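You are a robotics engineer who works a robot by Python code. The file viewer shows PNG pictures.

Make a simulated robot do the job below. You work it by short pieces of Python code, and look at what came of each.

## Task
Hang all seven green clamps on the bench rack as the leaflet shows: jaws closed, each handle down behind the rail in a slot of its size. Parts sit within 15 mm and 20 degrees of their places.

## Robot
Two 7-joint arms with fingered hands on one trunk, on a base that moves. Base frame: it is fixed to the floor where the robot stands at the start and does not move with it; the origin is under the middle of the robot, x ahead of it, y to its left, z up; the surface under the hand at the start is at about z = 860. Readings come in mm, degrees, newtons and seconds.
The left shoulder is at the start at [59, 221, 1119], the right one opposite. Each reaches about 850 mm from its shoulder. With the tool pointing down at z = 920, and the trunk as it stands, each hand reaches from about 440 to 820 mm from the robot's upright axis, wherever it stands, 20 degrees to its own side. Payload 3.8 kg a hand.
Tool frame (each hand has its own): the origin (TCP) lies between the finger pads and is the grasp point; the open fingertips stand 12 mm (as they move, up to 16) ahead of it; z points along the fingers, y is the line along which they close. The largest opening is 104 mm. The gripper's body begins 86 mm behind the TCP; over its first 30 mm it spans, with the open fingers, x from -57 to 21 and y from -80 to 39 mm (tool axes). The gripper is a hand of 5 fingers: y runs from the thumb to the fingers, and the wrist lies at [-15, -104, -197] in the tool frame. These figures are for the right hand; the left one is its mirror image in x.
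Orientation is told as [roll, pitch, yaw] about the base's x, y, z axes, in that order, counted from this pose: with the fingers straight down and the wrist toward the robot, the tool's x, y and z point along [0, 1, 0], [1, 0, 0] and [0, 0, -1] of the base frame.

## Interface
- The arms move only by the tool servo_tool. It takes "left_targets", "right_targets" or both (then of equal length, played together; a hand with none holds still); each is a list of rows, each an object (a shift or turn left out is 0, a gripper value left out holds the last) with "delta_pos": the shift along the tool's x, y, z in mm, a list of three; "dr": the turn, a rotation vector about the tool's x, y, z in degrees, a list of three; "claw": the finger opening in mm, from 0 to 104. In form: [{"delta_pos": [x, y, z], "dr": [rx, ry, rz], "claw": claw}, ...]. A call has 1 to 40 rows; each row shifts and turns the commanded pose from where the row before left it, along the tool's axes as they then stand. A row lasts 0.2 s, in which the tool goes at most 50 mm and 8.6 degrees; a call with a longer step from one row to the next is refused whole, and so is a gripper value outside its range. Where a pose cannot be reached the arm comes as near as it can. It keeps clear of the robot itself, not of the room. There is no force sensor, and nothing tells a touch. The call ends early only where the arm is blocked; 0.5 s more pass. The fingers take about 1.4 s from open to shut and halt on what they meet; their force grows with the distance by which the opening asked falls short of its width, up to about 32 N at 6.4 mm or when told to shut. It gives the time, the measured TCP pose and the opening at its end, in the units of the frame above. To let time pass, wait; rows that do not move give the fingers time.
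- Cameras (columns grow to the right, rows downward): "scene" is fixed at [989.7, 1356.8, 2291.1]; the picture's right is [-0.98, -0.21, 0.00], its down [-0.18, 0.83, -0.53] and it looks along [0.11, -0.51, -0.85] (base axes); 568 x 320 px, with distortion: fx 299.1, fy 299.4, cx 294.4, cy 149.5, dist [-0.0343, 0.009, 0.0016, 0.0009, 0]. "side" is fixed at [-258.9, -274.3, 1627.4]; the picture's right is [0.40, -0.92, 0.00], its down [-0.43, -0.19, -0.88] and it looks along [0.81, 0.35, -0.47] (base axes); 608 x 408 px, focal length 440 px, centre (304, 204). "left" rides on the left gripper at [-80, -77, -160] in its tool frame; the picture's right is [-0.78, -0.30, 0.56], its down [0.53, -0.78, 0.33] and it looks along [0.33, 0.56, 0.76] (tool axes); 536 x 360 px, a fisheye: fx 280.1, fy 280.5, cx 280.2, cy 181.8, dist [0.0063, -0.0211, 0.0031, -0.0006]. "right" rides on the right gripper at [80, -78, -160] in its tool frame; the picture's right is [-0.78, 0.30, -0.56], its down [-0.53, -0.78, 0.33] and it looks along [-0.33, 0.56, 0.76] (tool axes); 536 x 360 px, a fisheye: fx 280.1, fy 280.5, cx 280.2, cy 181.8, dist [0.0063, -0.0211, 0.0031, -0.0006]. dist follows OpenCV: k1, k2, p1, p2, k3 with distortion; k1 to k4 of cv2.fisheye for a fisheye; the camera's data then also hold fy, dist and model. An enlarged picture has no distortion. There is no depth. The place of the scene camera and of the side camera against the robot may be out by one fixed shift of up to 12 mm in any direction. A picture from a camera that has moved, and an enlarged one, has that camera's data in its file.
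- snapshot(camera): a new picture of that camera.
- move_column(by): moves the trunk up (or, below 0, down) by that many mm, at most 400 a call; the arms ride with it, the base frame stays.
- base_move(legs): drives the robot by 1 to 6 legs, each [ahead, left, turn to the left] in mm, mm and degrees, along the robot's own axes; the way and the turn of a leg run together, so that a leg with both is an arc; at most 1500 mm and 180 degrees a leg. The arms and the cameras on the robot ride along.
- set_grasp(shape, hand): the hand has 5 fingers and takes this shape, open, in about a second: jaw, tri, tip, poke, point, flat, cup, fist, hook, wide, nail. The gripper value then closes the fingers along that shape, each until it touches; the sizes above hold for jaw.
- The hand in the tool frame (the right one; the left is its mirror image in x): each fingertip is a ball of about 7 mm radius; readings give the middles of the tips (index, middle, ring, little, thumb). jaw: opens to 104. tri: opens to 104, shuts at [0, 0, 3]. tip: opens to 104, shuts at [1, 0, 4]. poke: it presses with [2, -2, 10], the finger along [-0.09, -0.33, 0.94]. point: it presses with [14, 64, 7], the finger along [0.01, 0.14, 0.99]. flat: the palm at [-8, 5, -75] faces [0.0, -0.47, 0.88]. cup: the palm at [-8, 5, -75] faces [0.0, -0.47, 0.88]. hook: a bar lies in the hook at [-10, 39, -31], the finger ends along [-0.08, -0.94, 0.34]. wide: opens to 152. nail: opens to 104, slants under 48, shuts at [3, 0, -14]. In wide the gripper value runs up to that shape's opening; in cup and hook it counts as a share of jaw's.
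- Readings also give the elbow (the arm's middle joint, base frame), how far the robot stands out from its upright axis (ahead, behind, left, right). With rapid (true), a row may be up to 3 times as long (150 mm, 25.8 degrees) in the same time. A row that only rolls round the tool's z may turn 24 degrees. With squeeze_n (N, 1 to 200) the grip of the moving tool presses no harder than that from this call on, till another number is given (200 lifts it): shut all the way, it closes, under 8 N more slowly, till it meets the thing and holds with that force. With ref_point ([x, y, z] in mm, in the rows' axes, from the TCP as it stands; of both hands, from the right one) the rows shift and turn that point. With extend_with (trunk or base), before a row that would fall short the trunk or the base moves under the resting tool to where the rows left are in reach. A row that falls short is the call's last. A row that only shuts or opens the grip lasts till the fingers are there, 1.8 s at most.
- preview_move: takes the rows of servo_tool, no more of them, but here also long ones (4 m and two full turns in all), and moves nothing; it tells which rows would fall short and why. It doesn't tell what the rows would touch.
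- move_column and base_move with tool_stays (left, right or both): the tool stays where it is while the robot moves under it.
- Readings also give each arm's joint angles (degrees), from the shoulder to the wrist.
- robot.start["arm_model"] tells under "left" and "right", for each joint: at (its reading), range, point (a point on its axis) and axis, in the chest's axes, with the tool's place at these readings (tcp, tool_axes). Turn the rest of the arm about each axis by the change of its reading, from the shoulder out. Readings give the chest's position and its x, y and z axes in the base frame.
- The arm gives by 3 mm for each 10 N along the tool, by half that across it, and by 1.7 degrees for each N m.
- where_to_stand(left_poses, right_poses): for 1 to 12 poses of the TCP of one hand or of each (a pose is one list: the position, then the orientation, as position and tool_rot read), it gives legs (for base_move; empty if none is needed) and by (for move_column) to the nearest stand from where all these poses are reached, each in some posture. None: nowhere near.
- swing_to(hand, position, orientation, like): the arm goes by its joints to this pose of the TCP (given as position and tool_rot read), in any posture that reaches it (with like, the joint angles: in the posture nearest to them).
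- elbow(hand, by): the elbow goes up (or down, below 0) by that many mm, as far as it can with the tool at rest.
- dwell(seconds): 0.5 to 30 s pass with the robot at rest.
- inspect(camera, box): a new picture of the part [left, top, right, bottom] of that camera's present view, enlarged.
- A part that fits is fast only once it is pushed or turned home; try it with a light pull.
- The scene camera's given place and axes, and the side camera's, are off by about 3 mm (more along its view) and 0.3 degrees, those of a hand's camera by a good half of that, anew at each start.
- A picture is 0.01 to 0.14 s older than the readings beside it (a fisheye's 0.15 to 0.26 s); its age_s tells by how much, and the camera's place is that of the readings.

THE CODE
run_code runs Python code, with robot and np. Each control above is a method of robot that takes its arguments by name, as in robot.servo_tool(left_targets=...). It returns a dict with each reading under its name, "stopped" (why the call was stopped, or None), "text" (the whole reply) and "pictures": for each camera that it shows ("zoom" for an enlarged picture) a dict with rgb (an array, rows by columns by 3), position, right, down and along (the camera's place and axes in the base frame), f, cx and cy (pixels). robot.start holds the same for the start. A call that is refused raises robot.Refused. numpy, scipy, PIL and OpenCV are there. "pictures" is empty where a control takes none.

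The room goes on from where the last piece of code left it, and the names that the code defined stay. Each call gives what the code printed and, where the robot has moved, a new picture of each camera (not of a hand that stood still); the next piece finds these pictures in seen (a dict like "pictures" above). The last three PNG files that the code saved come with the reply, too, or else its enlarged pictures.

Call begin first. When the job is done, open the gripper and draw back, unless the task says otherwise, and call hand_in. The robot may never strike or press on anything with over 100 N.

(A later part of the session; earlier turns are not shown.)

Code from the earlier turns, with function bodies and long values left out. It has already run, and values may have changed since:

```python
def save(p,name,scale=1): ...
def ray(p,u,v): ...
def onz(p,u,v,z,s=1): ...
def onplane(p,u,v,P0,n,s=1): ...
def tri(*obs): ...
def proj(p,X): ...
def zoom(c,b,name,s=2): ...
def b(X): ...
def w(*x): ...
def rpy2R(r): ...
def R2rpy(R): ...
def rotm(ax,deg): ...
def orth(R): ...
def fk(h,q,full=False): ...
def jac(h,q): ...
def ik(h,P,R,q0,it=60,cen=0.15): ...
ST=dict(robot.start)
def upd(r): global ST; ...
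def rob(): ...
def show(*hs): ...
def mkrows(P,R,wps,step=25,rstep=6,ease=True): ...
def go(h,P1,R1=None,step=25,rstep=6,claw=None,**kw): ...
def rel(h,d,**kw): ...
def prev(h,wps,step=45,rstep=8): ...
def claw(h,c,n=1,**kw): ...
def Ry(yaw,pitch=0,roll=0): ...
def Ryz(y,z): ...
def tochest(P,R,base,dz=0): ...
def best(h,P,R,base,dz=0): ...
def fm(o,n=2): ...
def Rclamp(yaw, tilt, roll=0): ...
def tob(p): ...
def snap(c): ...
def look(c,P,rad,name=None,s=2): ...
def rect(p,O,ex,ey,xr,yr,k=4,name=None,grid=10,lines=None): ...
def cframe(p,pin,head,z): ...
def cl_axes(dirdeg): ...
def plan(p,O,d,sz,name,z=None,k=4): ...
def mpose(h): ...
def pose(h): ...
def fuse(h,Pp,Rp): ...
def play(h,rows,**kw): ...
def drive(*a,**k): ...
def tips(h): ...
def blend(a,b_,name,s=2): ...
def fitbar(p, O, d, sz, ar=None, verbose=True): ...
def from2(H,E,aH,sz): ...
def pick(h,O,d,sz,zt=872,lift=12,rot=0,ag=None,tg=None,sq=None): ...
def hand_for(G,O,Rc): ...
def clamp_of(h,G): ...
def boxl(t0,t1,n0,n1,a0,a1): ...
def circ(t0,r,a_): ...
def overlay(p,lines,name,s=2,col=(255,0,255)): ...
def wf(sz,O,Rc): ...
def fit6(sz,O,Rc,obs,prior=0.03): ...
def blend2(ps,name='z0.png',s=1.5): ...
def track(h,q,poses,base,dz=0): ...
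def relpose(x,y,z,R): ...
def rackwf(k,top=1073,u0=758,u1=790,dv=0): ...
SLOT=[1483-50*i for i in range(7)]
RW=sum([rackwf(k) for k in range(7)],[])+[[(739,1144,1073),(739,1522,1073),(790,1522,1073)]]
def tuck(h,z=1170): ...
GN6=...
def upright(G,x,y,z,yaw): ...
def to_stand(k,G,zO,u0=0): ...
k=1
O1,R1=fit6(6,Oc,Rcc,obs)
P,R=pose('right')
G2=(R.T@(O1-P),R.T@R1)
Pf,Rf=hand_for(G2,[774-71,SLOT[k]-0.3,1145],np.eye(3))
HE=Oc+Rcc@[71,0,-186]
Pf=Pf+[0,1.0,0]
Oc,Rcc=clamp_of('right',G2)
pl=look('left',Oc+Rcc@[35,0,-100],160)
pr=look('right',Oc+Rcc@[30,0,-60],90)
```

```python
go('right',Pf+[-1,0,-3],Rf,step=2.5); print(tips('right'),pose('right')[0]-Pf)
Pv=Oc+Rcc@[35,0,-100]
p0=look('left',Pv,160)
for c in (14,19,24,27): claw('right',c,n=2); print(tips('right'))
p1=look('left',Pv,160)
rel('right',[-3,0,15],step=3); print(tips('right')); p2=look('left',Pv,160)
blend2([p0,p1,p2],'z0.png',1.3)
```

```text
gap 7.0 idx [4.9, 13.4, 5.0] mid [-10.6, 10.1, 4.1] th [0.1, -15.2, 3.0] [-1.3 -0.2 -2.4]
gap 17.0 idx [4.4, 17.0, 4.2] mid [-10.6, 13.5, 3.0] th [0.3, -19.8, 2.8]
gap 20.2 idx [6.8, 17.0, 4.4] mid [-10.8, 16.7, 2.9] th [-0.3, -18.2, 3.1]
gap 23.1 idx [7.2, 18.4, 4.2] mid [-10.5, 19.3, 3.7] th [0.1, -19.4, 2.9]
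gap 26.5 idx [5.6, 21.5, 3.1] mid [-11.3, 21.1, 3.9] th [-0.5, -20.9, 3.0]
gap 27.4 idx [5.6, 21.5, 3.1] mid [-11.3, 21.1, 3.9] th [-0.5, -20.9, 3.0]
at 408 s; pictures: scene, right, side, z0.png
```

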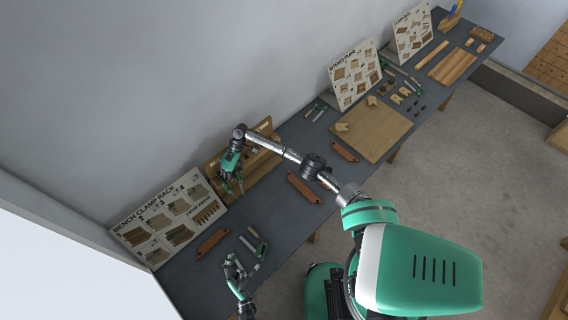

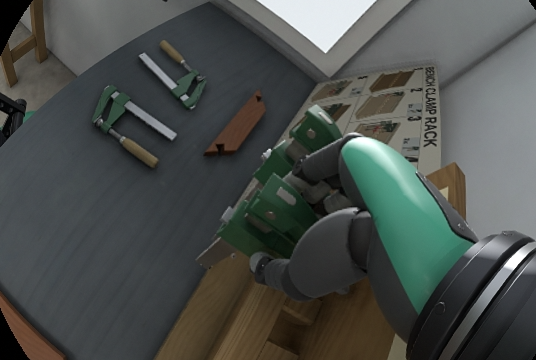

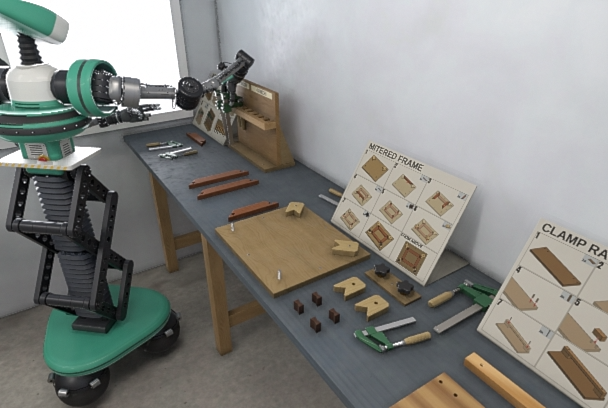

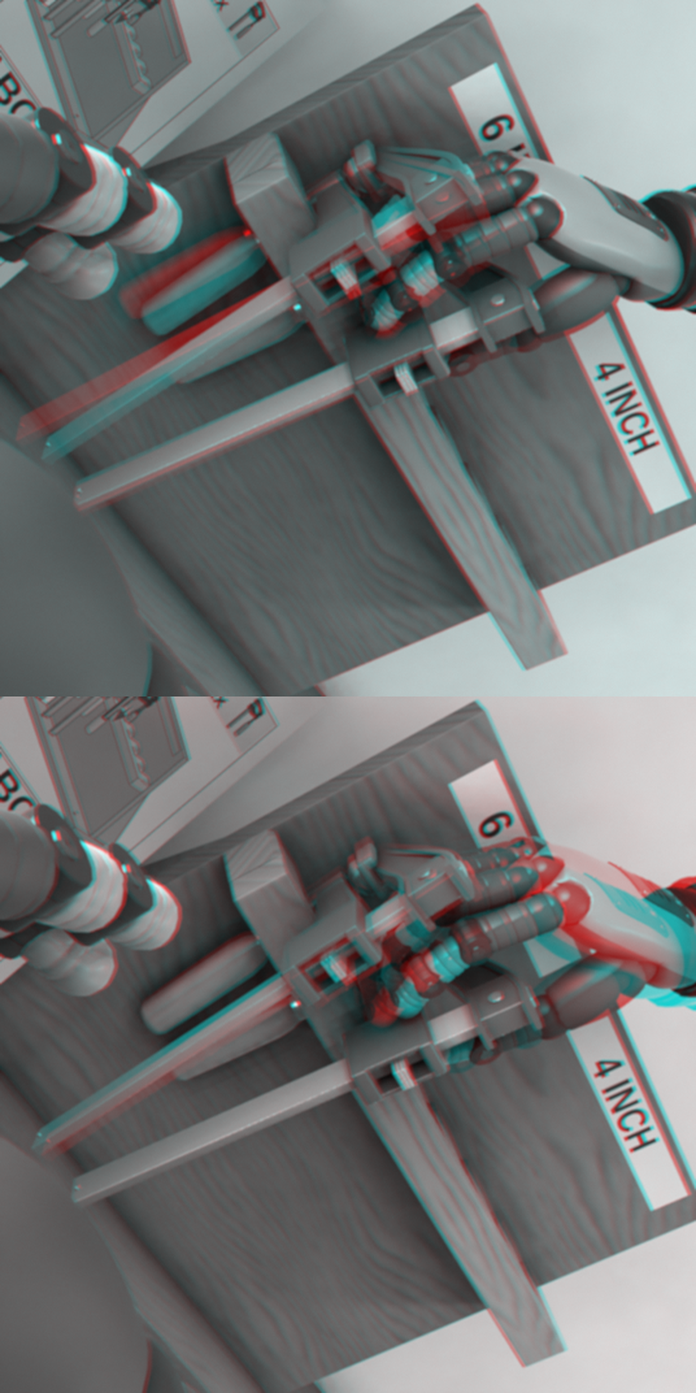

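```python
rel('right',[-12,-2,60],step=5); print(tips('right'))
rel('right',[-90,-20,120],step=15)
p3=look('left',Pv,160,'z0.png'); 
pr=look('right',[720,1458,1100],110,'z1.png')
ps=look('side',[720,1458,1050],170,'z2.png')
```

```text
gap 27.4 idx [5.6, 21.5, 3.1] mid [-11.3, 21.1, 3.9] th [-0.5, -20.9, 3.0]
at 414 s; pictures: scene, right, side, z0.png, z1.png, z2.png
```

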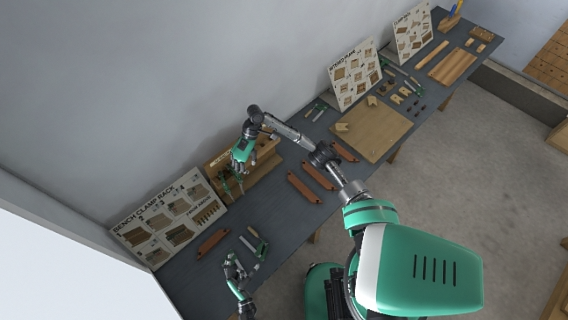

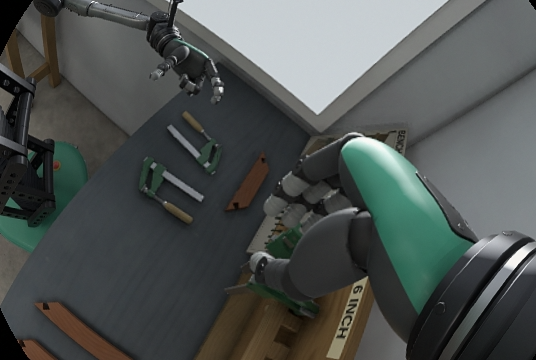

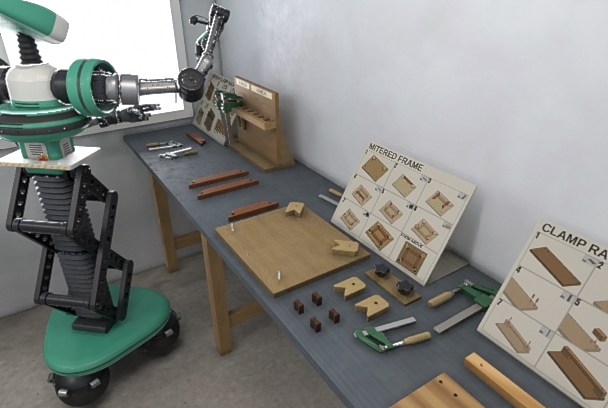

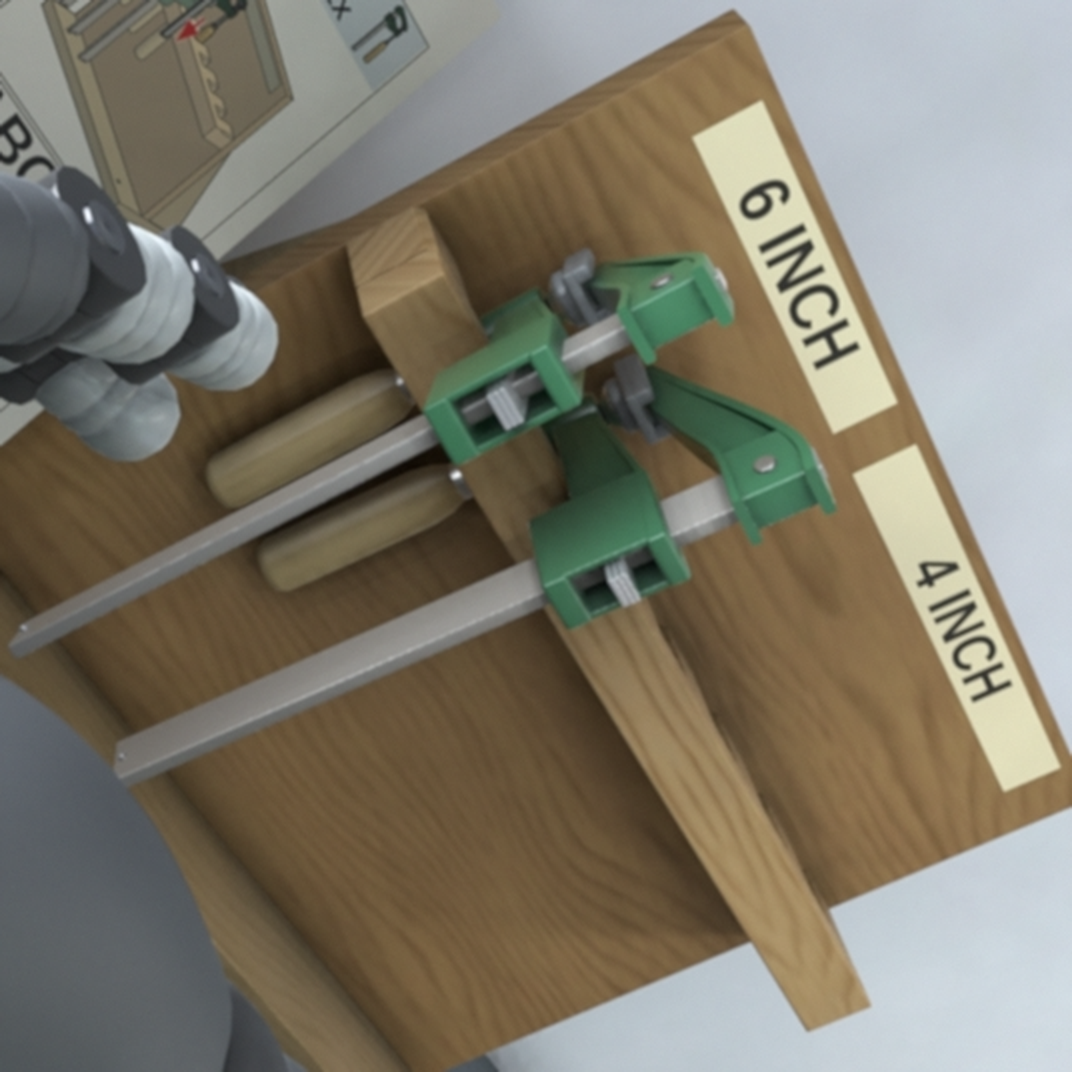

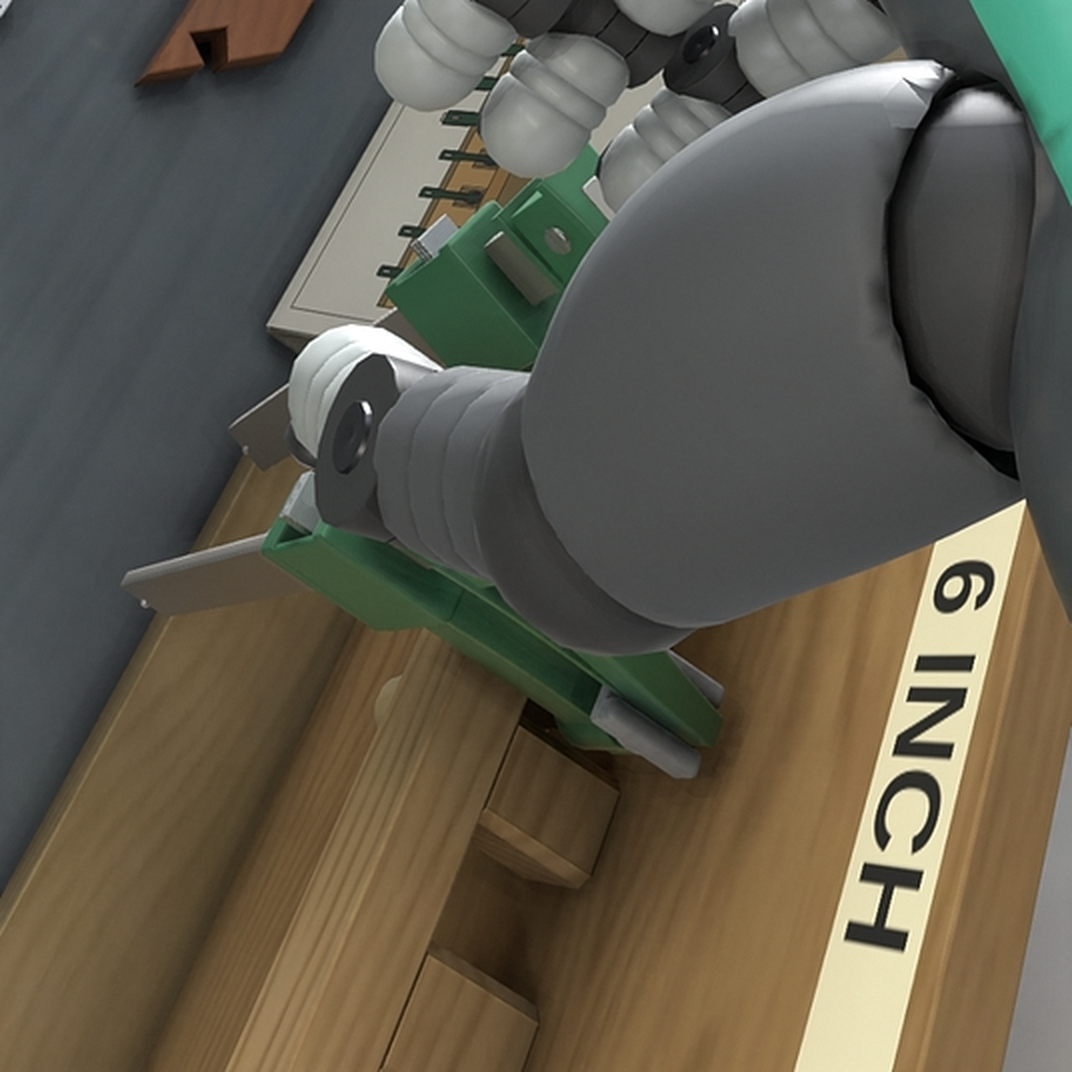

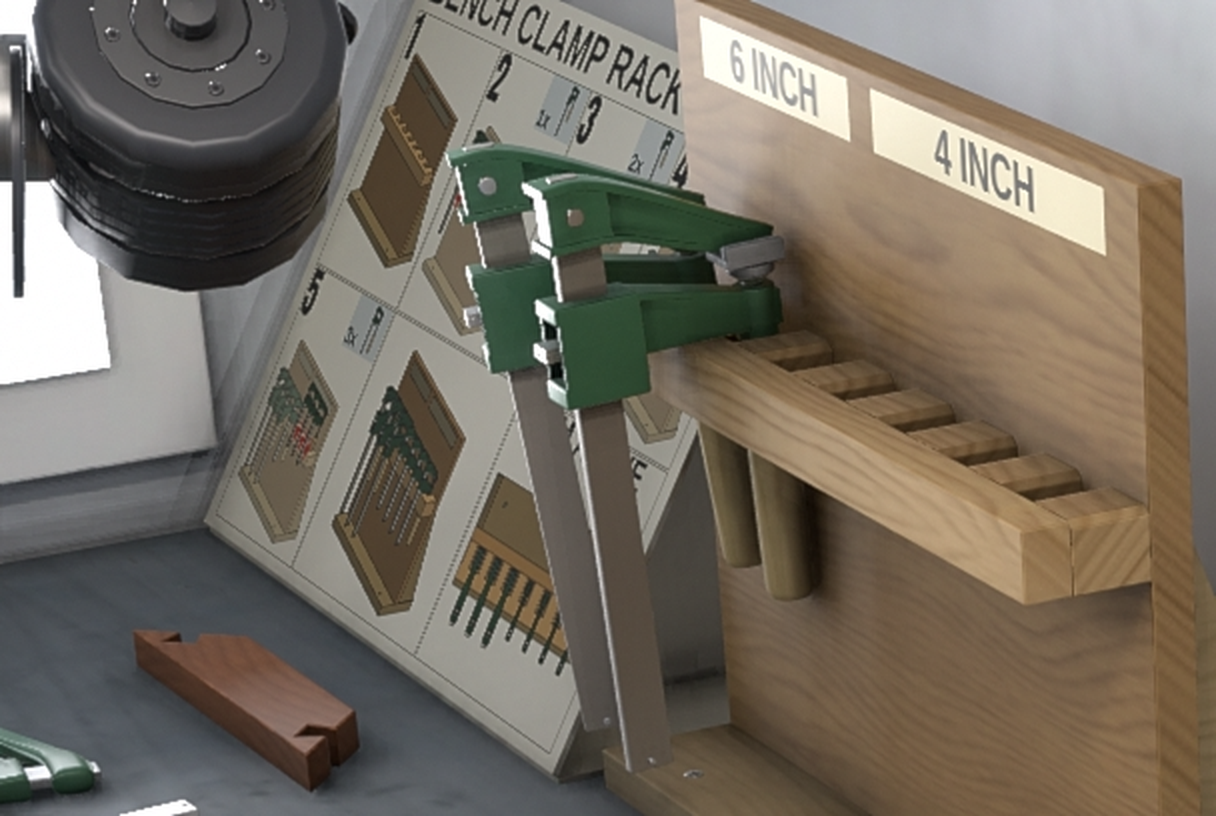

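```python
OB,RBc=fit6(6,np.array([703,1490,1145.]),np.eye(3),[(p3,'riv+',662,282),(p3,'pin+',24,627),(p3,'tab',507,405),(p3,'fer',400,381),(p3,'hc',222,482),(pr,'riv-',557,240),(pr,'pin-',245,450),(pr,'tab',432,237)],prior=0.01)
OC,RCc=fit6(6,np.array([703,1433,1145.]),np.eye(3),[(p3,'riv+',765,464),(p3,'pin+',121,756),(p3,'tab',624,584),(p3,'fer',457,482),(p3,'hc',277,563),(pr,'pin-',143,603),(pr,'tab',298,500)],prior=0.01)
overlay(p3,wf(6,OB,RBc)+wf(6,OC,RCc),'z0.png'); overlay(ps,wf(6,OB,RBc)+wf(6,OC,RCc),'z1.png')
```

```text
O [ 694.3 1502.3 1139.9] rpy [ -2.2  -6.4 -17. ] res [1.  1.4 1.1 2.7 0.8 1.7 0.6 1.4]
O [ 698.8 1428.6 1142.6] rpy [ 0.1 -2.9 -0.8] res [0.9 0.8 1.2 2.3 1.7 0.2 0.3]
at 414 s; pictures: z0.png, z1.png
```

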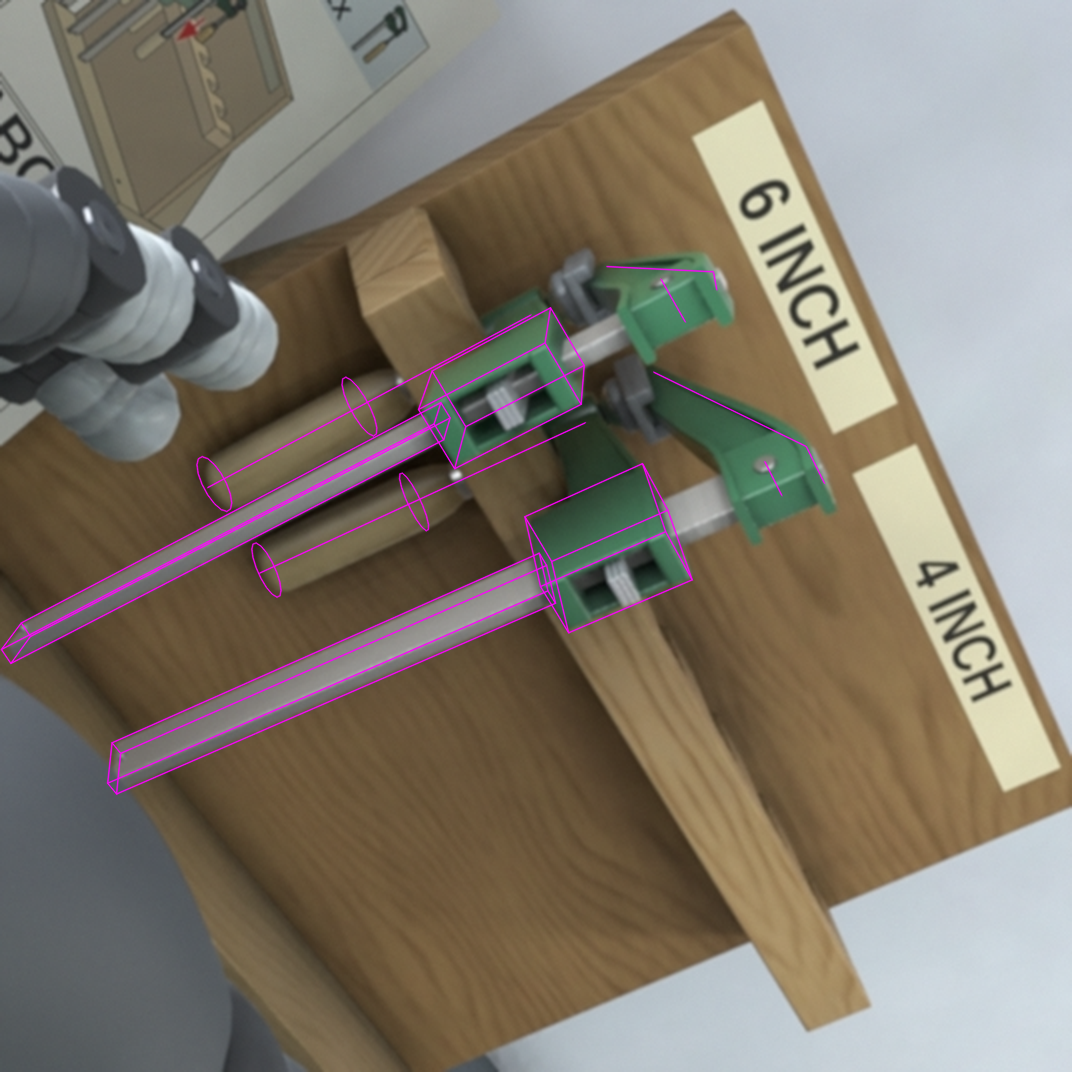

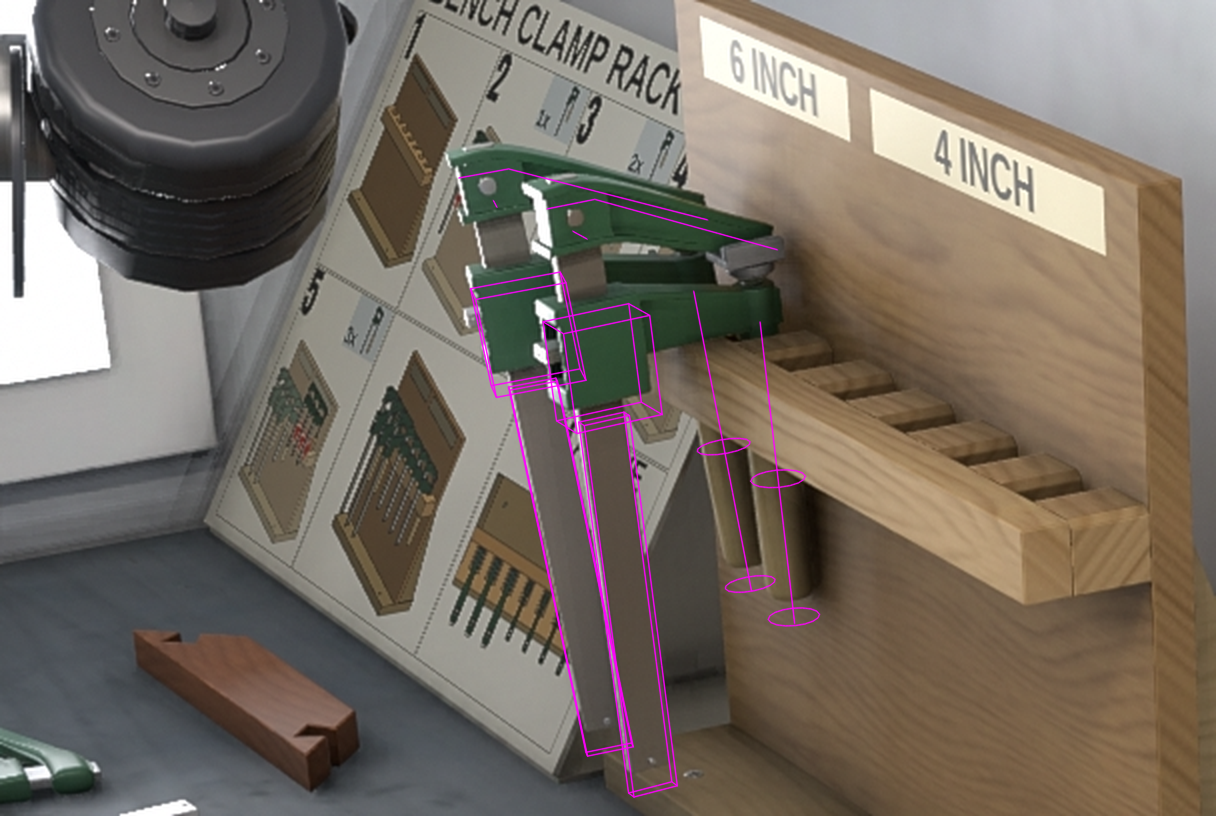

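```python
print(ST['left_fingertips'])
P,R=pose('right'); go('right',[520,1300,1290],R,step=25)
go('right',*relpose(400,-330,1250,Ry(60,-10)),step=30)
go('left',*upright(GN6,450,20,1165,-20),step=25)
drive(0,1330,5); show()
upd(robot.set_grasp(shape='poke',hand='left')); print(ST['left_fingertips'],ST['left_finger_gap'])
zy=-40; Rp=Ryz([-np.sin(np.radians(zy)),np.cos(np.radians(zy)),0],[np.cos(np.radians(zy)),np.sin(np.radians(zy)),-0.12])
Cp=OB+RBc@[-3,17,-68]; print(Cp)
tipl=np.array(ST['left_fingertips'][0])
print(prev('left',[(Cp+[-30,45,0]-Rp@tipl,Rp),(Cp+[0,-15,0]-Rp@tipl,Rp)]))
```

```text
[[-8.1, 58.0, 2.5], [8.9, 58.7, 4.6], [25.0, -7.4, -55.6], [37.1, -7.2, -61.6], [0.4, -59.4, 1.0]]
t 423.4 robot [  -0.6 1334.5    5.7] chest [ -19.  1330.3 1275.6] travel [-346.0, 110.0] out [565.0, 375.0, 423.0, 571.0]
left [ 476.9 1389.1 1091.3] rpy [-93.1   1.2 -14.3] gap 101.4 q [ 24.  28. -26.  91. 118. -49.  14.] elbow [ 106. 1691. 1040.]
right [ 429.5 1041.4 1250.2] rpy [ 0.1 -9.8 65.5] gap 27.4 q [ 62.  89. -34. 104. 127. -79. -39.] elbow [ 102.  824. 1285.]
[[-1.9, 3.6, 3.4], [9.5, -3.8, -42.2], [25.6, -7.4, -49.0], [38.8, -8.0, -55.2], [-10.1, 1.2, -39.3]] 0.0
[ 703.  1514.6 1071.3]
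every row is in reach
left fingertips at the last pose, as now bent (base frame): [[1407.0, 870.0, 1070.0], [1387.0, 913.0, 1065.0], [1381.0, 921.0, 1049.0], [1378.0, 928.0, 1036.0], [1393.0, 910.0, 1083.0]]
at 425 s; pictures: scene, right, left, side
```

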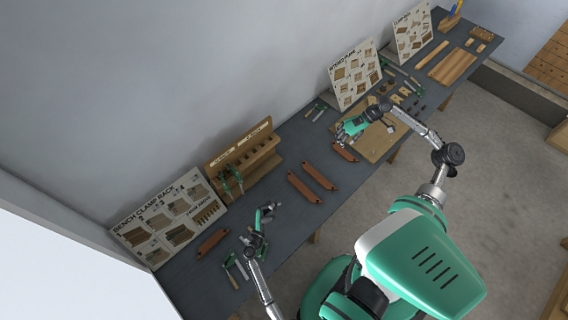

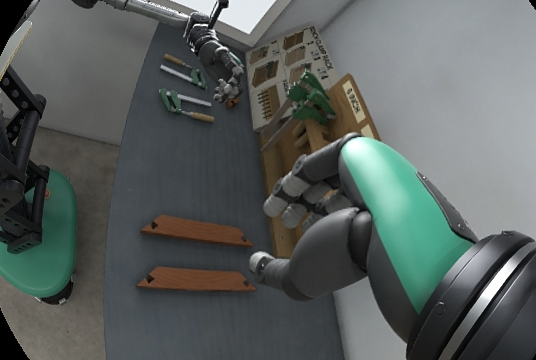

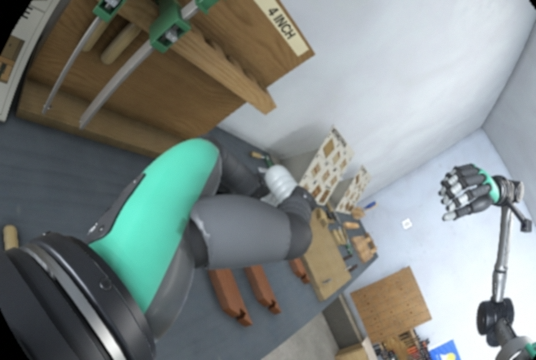

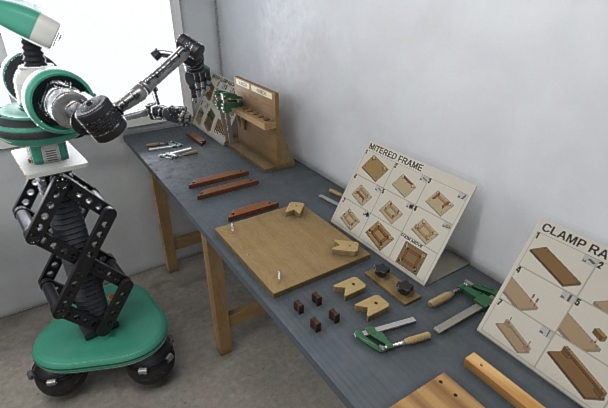

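```python
go('left',Cp+[-110,45,10]-Rp@tipl,Rp,step=25)
go('left',Cp+[-20,25,0]-Rp@tipl,Rp,step=12)
go('left',Cp+[0,10,0]-Rp@tipl,Rp,step=5)
pl=look('left',Cp+[0,-20,0],110); pr=look('right',Cp+[0,-20,-30],170)
overlay(pl,wf(6,OB,RBc)+wf(6,OC,RCc),'z0.png'); overlay(pr,wf(6,OB,RBc)+wf(6,OC,RCc),'z1.png'); show('left')
```

```text
t 433.0 robot [  -0.6 1334.5    5.8] chest [ -18.8 1328.9 1276.4] travel [-346.0, 110.0] out [729.0, 375.0, 317.0, 571.0]
left [ 697.8 1524.2 1069.6] rpy [-83.2   0.   50. ] gap 0.0 q [ 29.   5. -11.  77.   5. -19.  91.] elbow [ 156. 1588. 1028.]
at 433 s; pictures: scene, left, side, z0.png, z1.png
```

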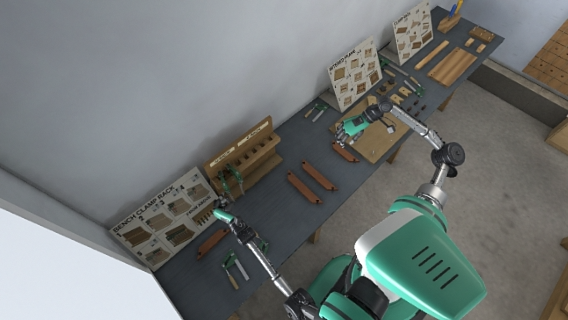

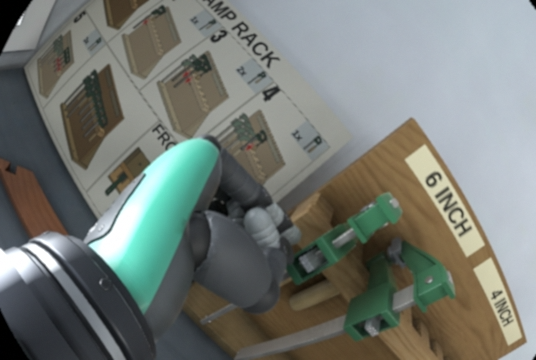

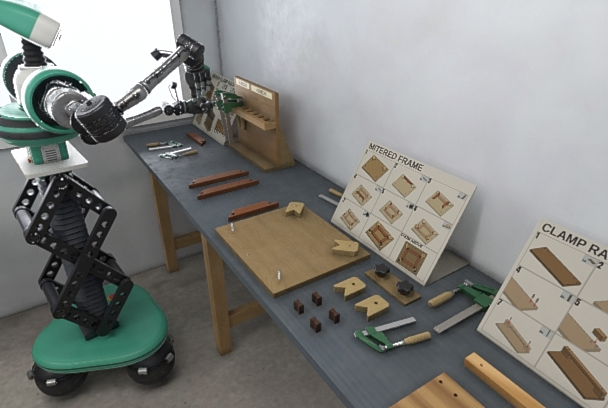

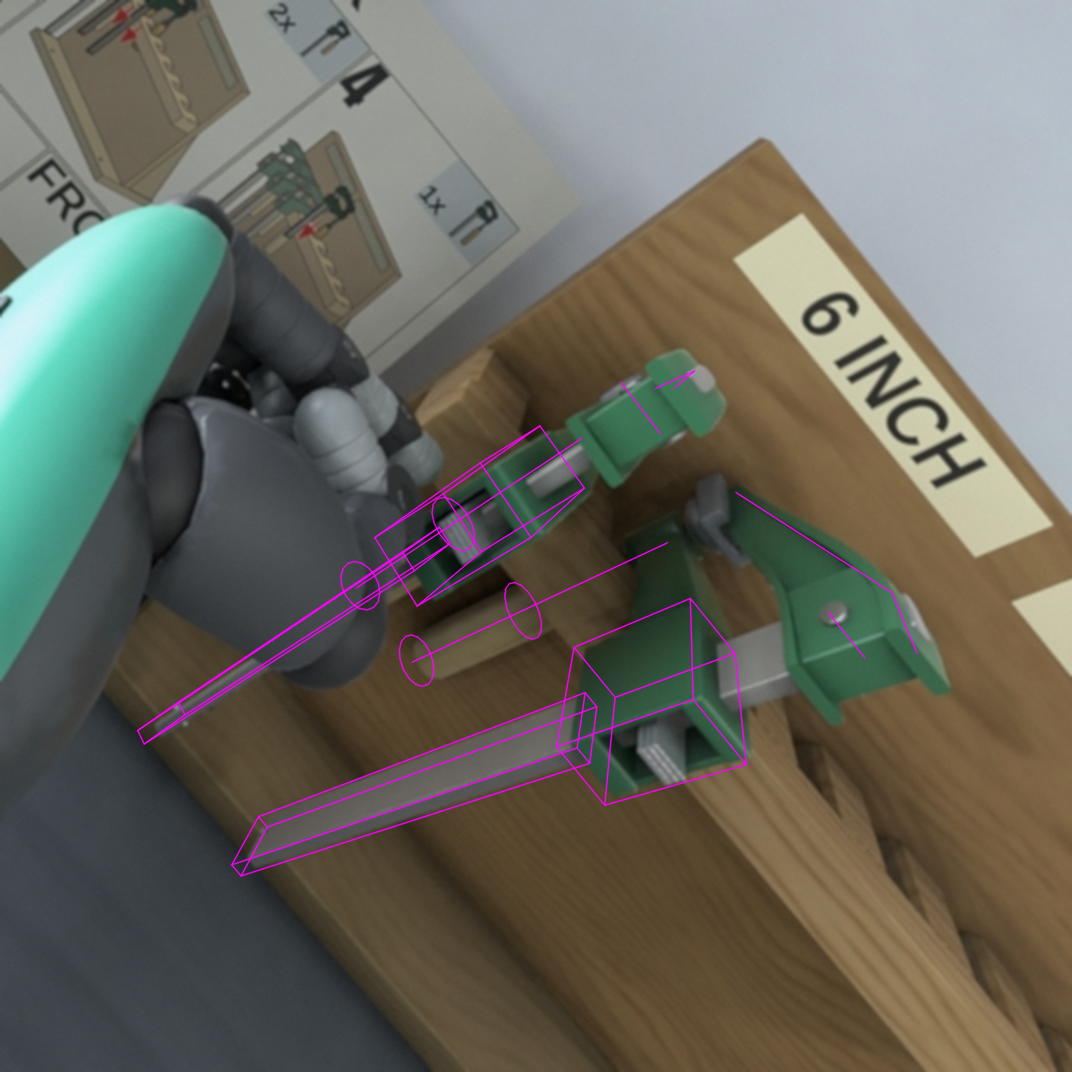

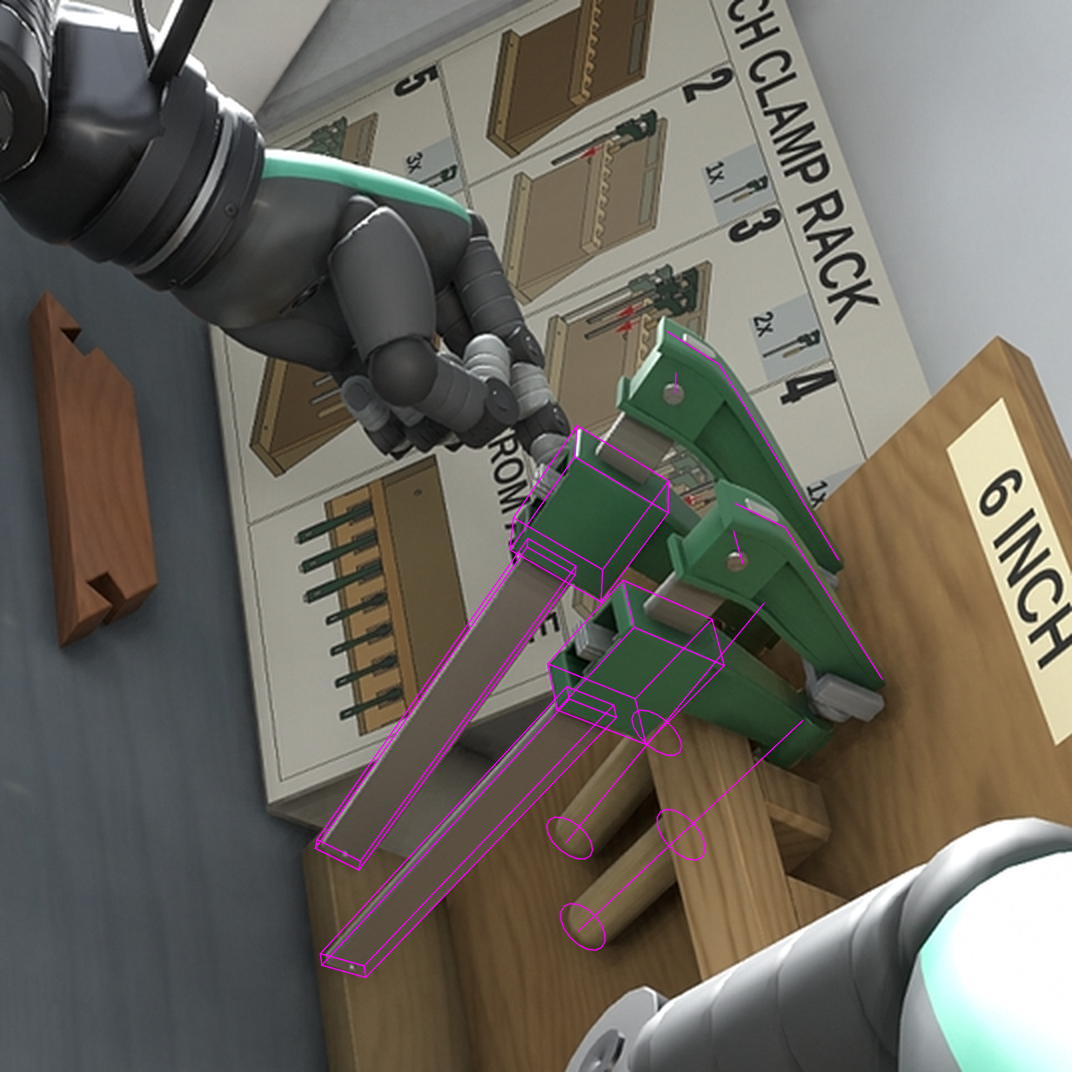

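```python
go('left',Cp+[1,-17,0]-Rp@tipl,Rp,step=2.5)
go('left',Cp+[-3,5,0]-Rp@tipl,Rp,step=4)
go('left',Cp+[-70,25,0]-Rp@tipl,Rp,step=12)
pl=look('left',Cp+[10,-40,-50],150); pr=look('right',Cp+[0,-20,-30],170)
Rn=rotm([0,1,0],-3)
overlay(pl,wf(6,np.array([699,1481,1142.6]),Rn)+wf(6,OC,RCc),'z0.png'); overlay(pr,wf(6,np.array([699,1481,1142.6]),Rn)+wf(6,OC,RCc),'z1.png')
```

```text
at 440 s; pictures: scene, left, side, z0.png, z1.png
```

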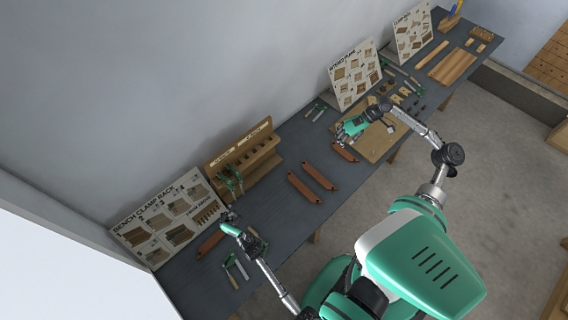

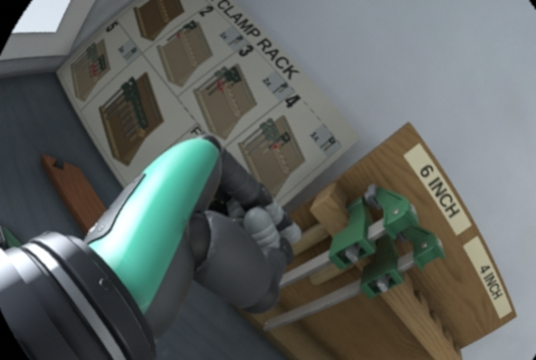

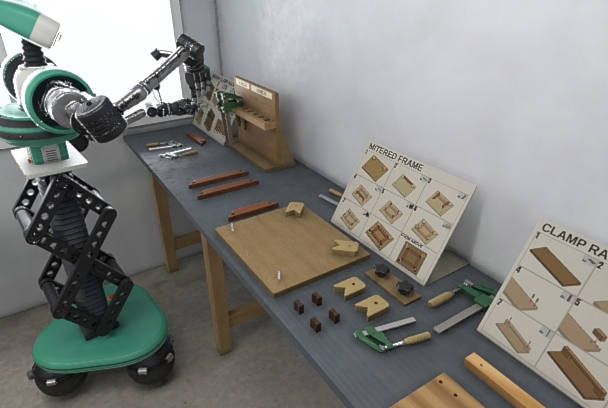

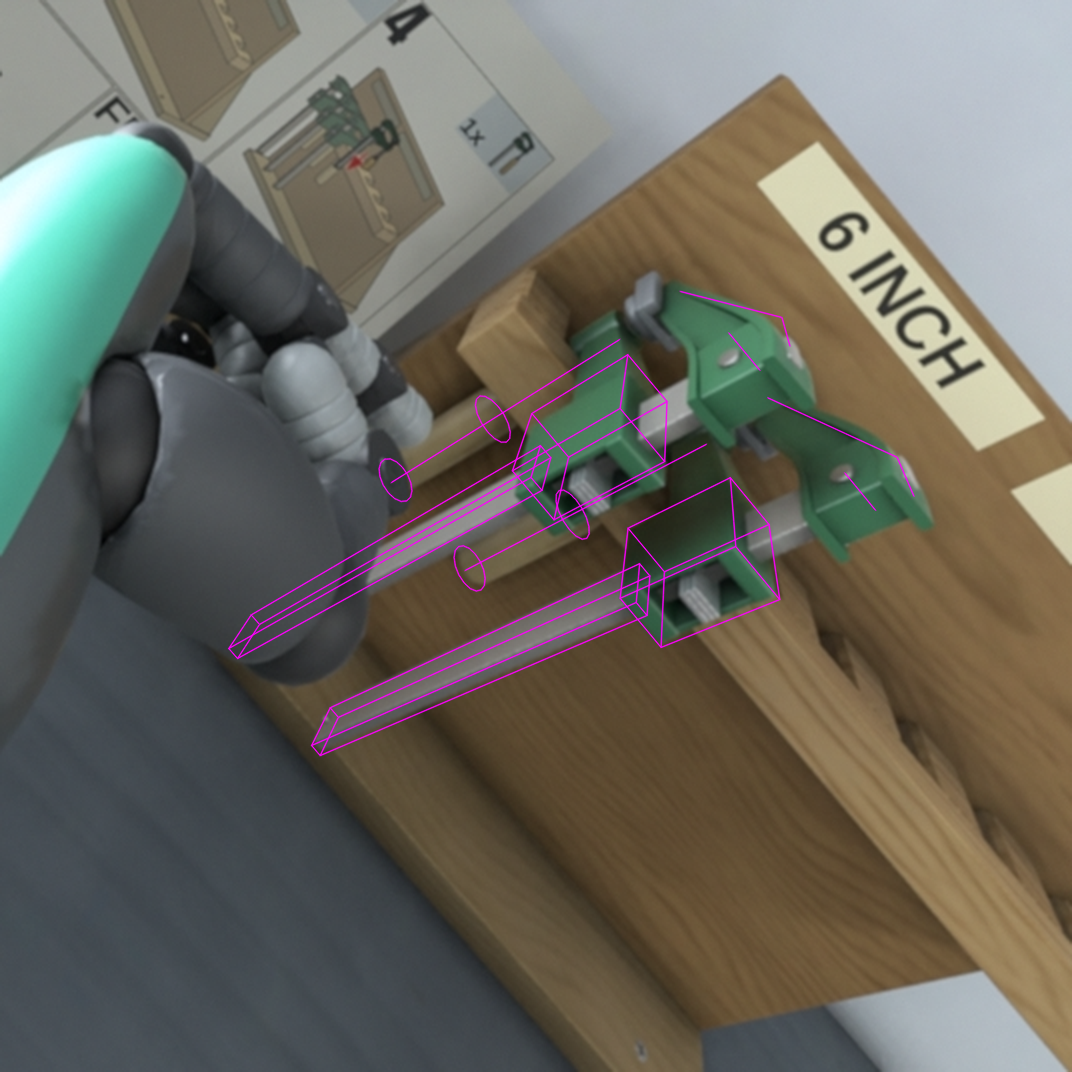

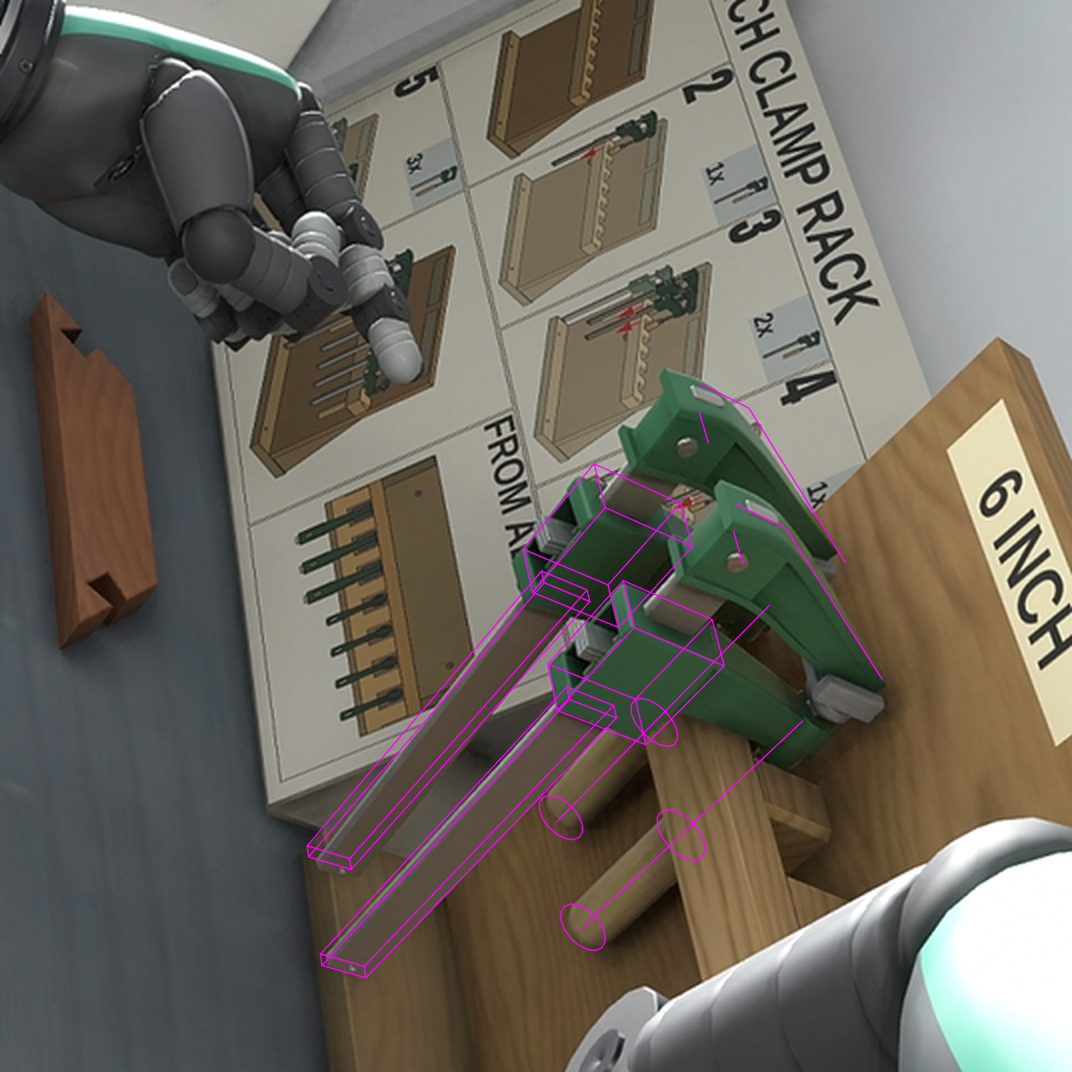

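```python
OB,RBc=fit6(6,np.array([699,1481,1142.6]),Rn,[(pl,'riv+',729,357),(pl,'tab',590,492),(pl,'top',792,355),(pr,'riv-',686,447),(pr,'pin-',342,871),(pr,'tab',551,538),(pr,'top',707,396),(pr,'hc',560,817)],prior=0.01)
print('CoM',OB+RBc@[25,0,-75],'screw',OB+RBc@[71,0,-72], 'C:',OC+RCc@[25,0,-75],OC+RCc@[71,0,-72])
```

```text
O [ 692.1 1477.5 1139.7] rpy [-0.6 -5.2  2.6] res [0.1 1.2 1.1 1.3 1.6 3.5 1.8 2.5]
CoM [ 723.9 1478.2 1067.3] screw [ 769.3 1480.2 1074.5] C: [ 727.5 1428.3 1068.9] [ 773.3 1427.7 1074.2]
at 440 s; pictures: none, as the robot has not moved
```

```python
go('left',[520,1520,1150],Rp,step=25)
tuck('left',1200)
upd(robot.set_grasp(shape='tri',hand='left'))
ps=look('side',[650,150,880],330,'z0.png'); pc=snap('scene')
pz=look('scene',[620,200,860],420)
rect(pz,[15*-1,7,865],[0,-1,0],[1,0,0],(-520,150),(300,930),k=1.7,name='z1.png',grid=20); show()
```

```text
t 446.9 robot [  -0.6 1334.5    5.8] chest [ -18.6 1329.  1275.9] travel [-346.0, 110.0] out [496.0, 375.0, 569.0, 571.0]
left [ 417.8 1568.3 1199.9] rpy [  0.  -14.9 -44.2] gap 96.5 q [ 47.  70. -23. 121.  96. -66.  -8.] elbow [  64. 1832. 1217.]
right [ 430.  1041.2 1250.1] rpy [ 0.1 -9.8 65.5] gap 27.4 q [ 62.  89. -34. 104. 127. -79. -39.] elbow [ 103.  826. 1285.]
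at 448 s; pictures: scene, left, side, z0.png, z1.png
```

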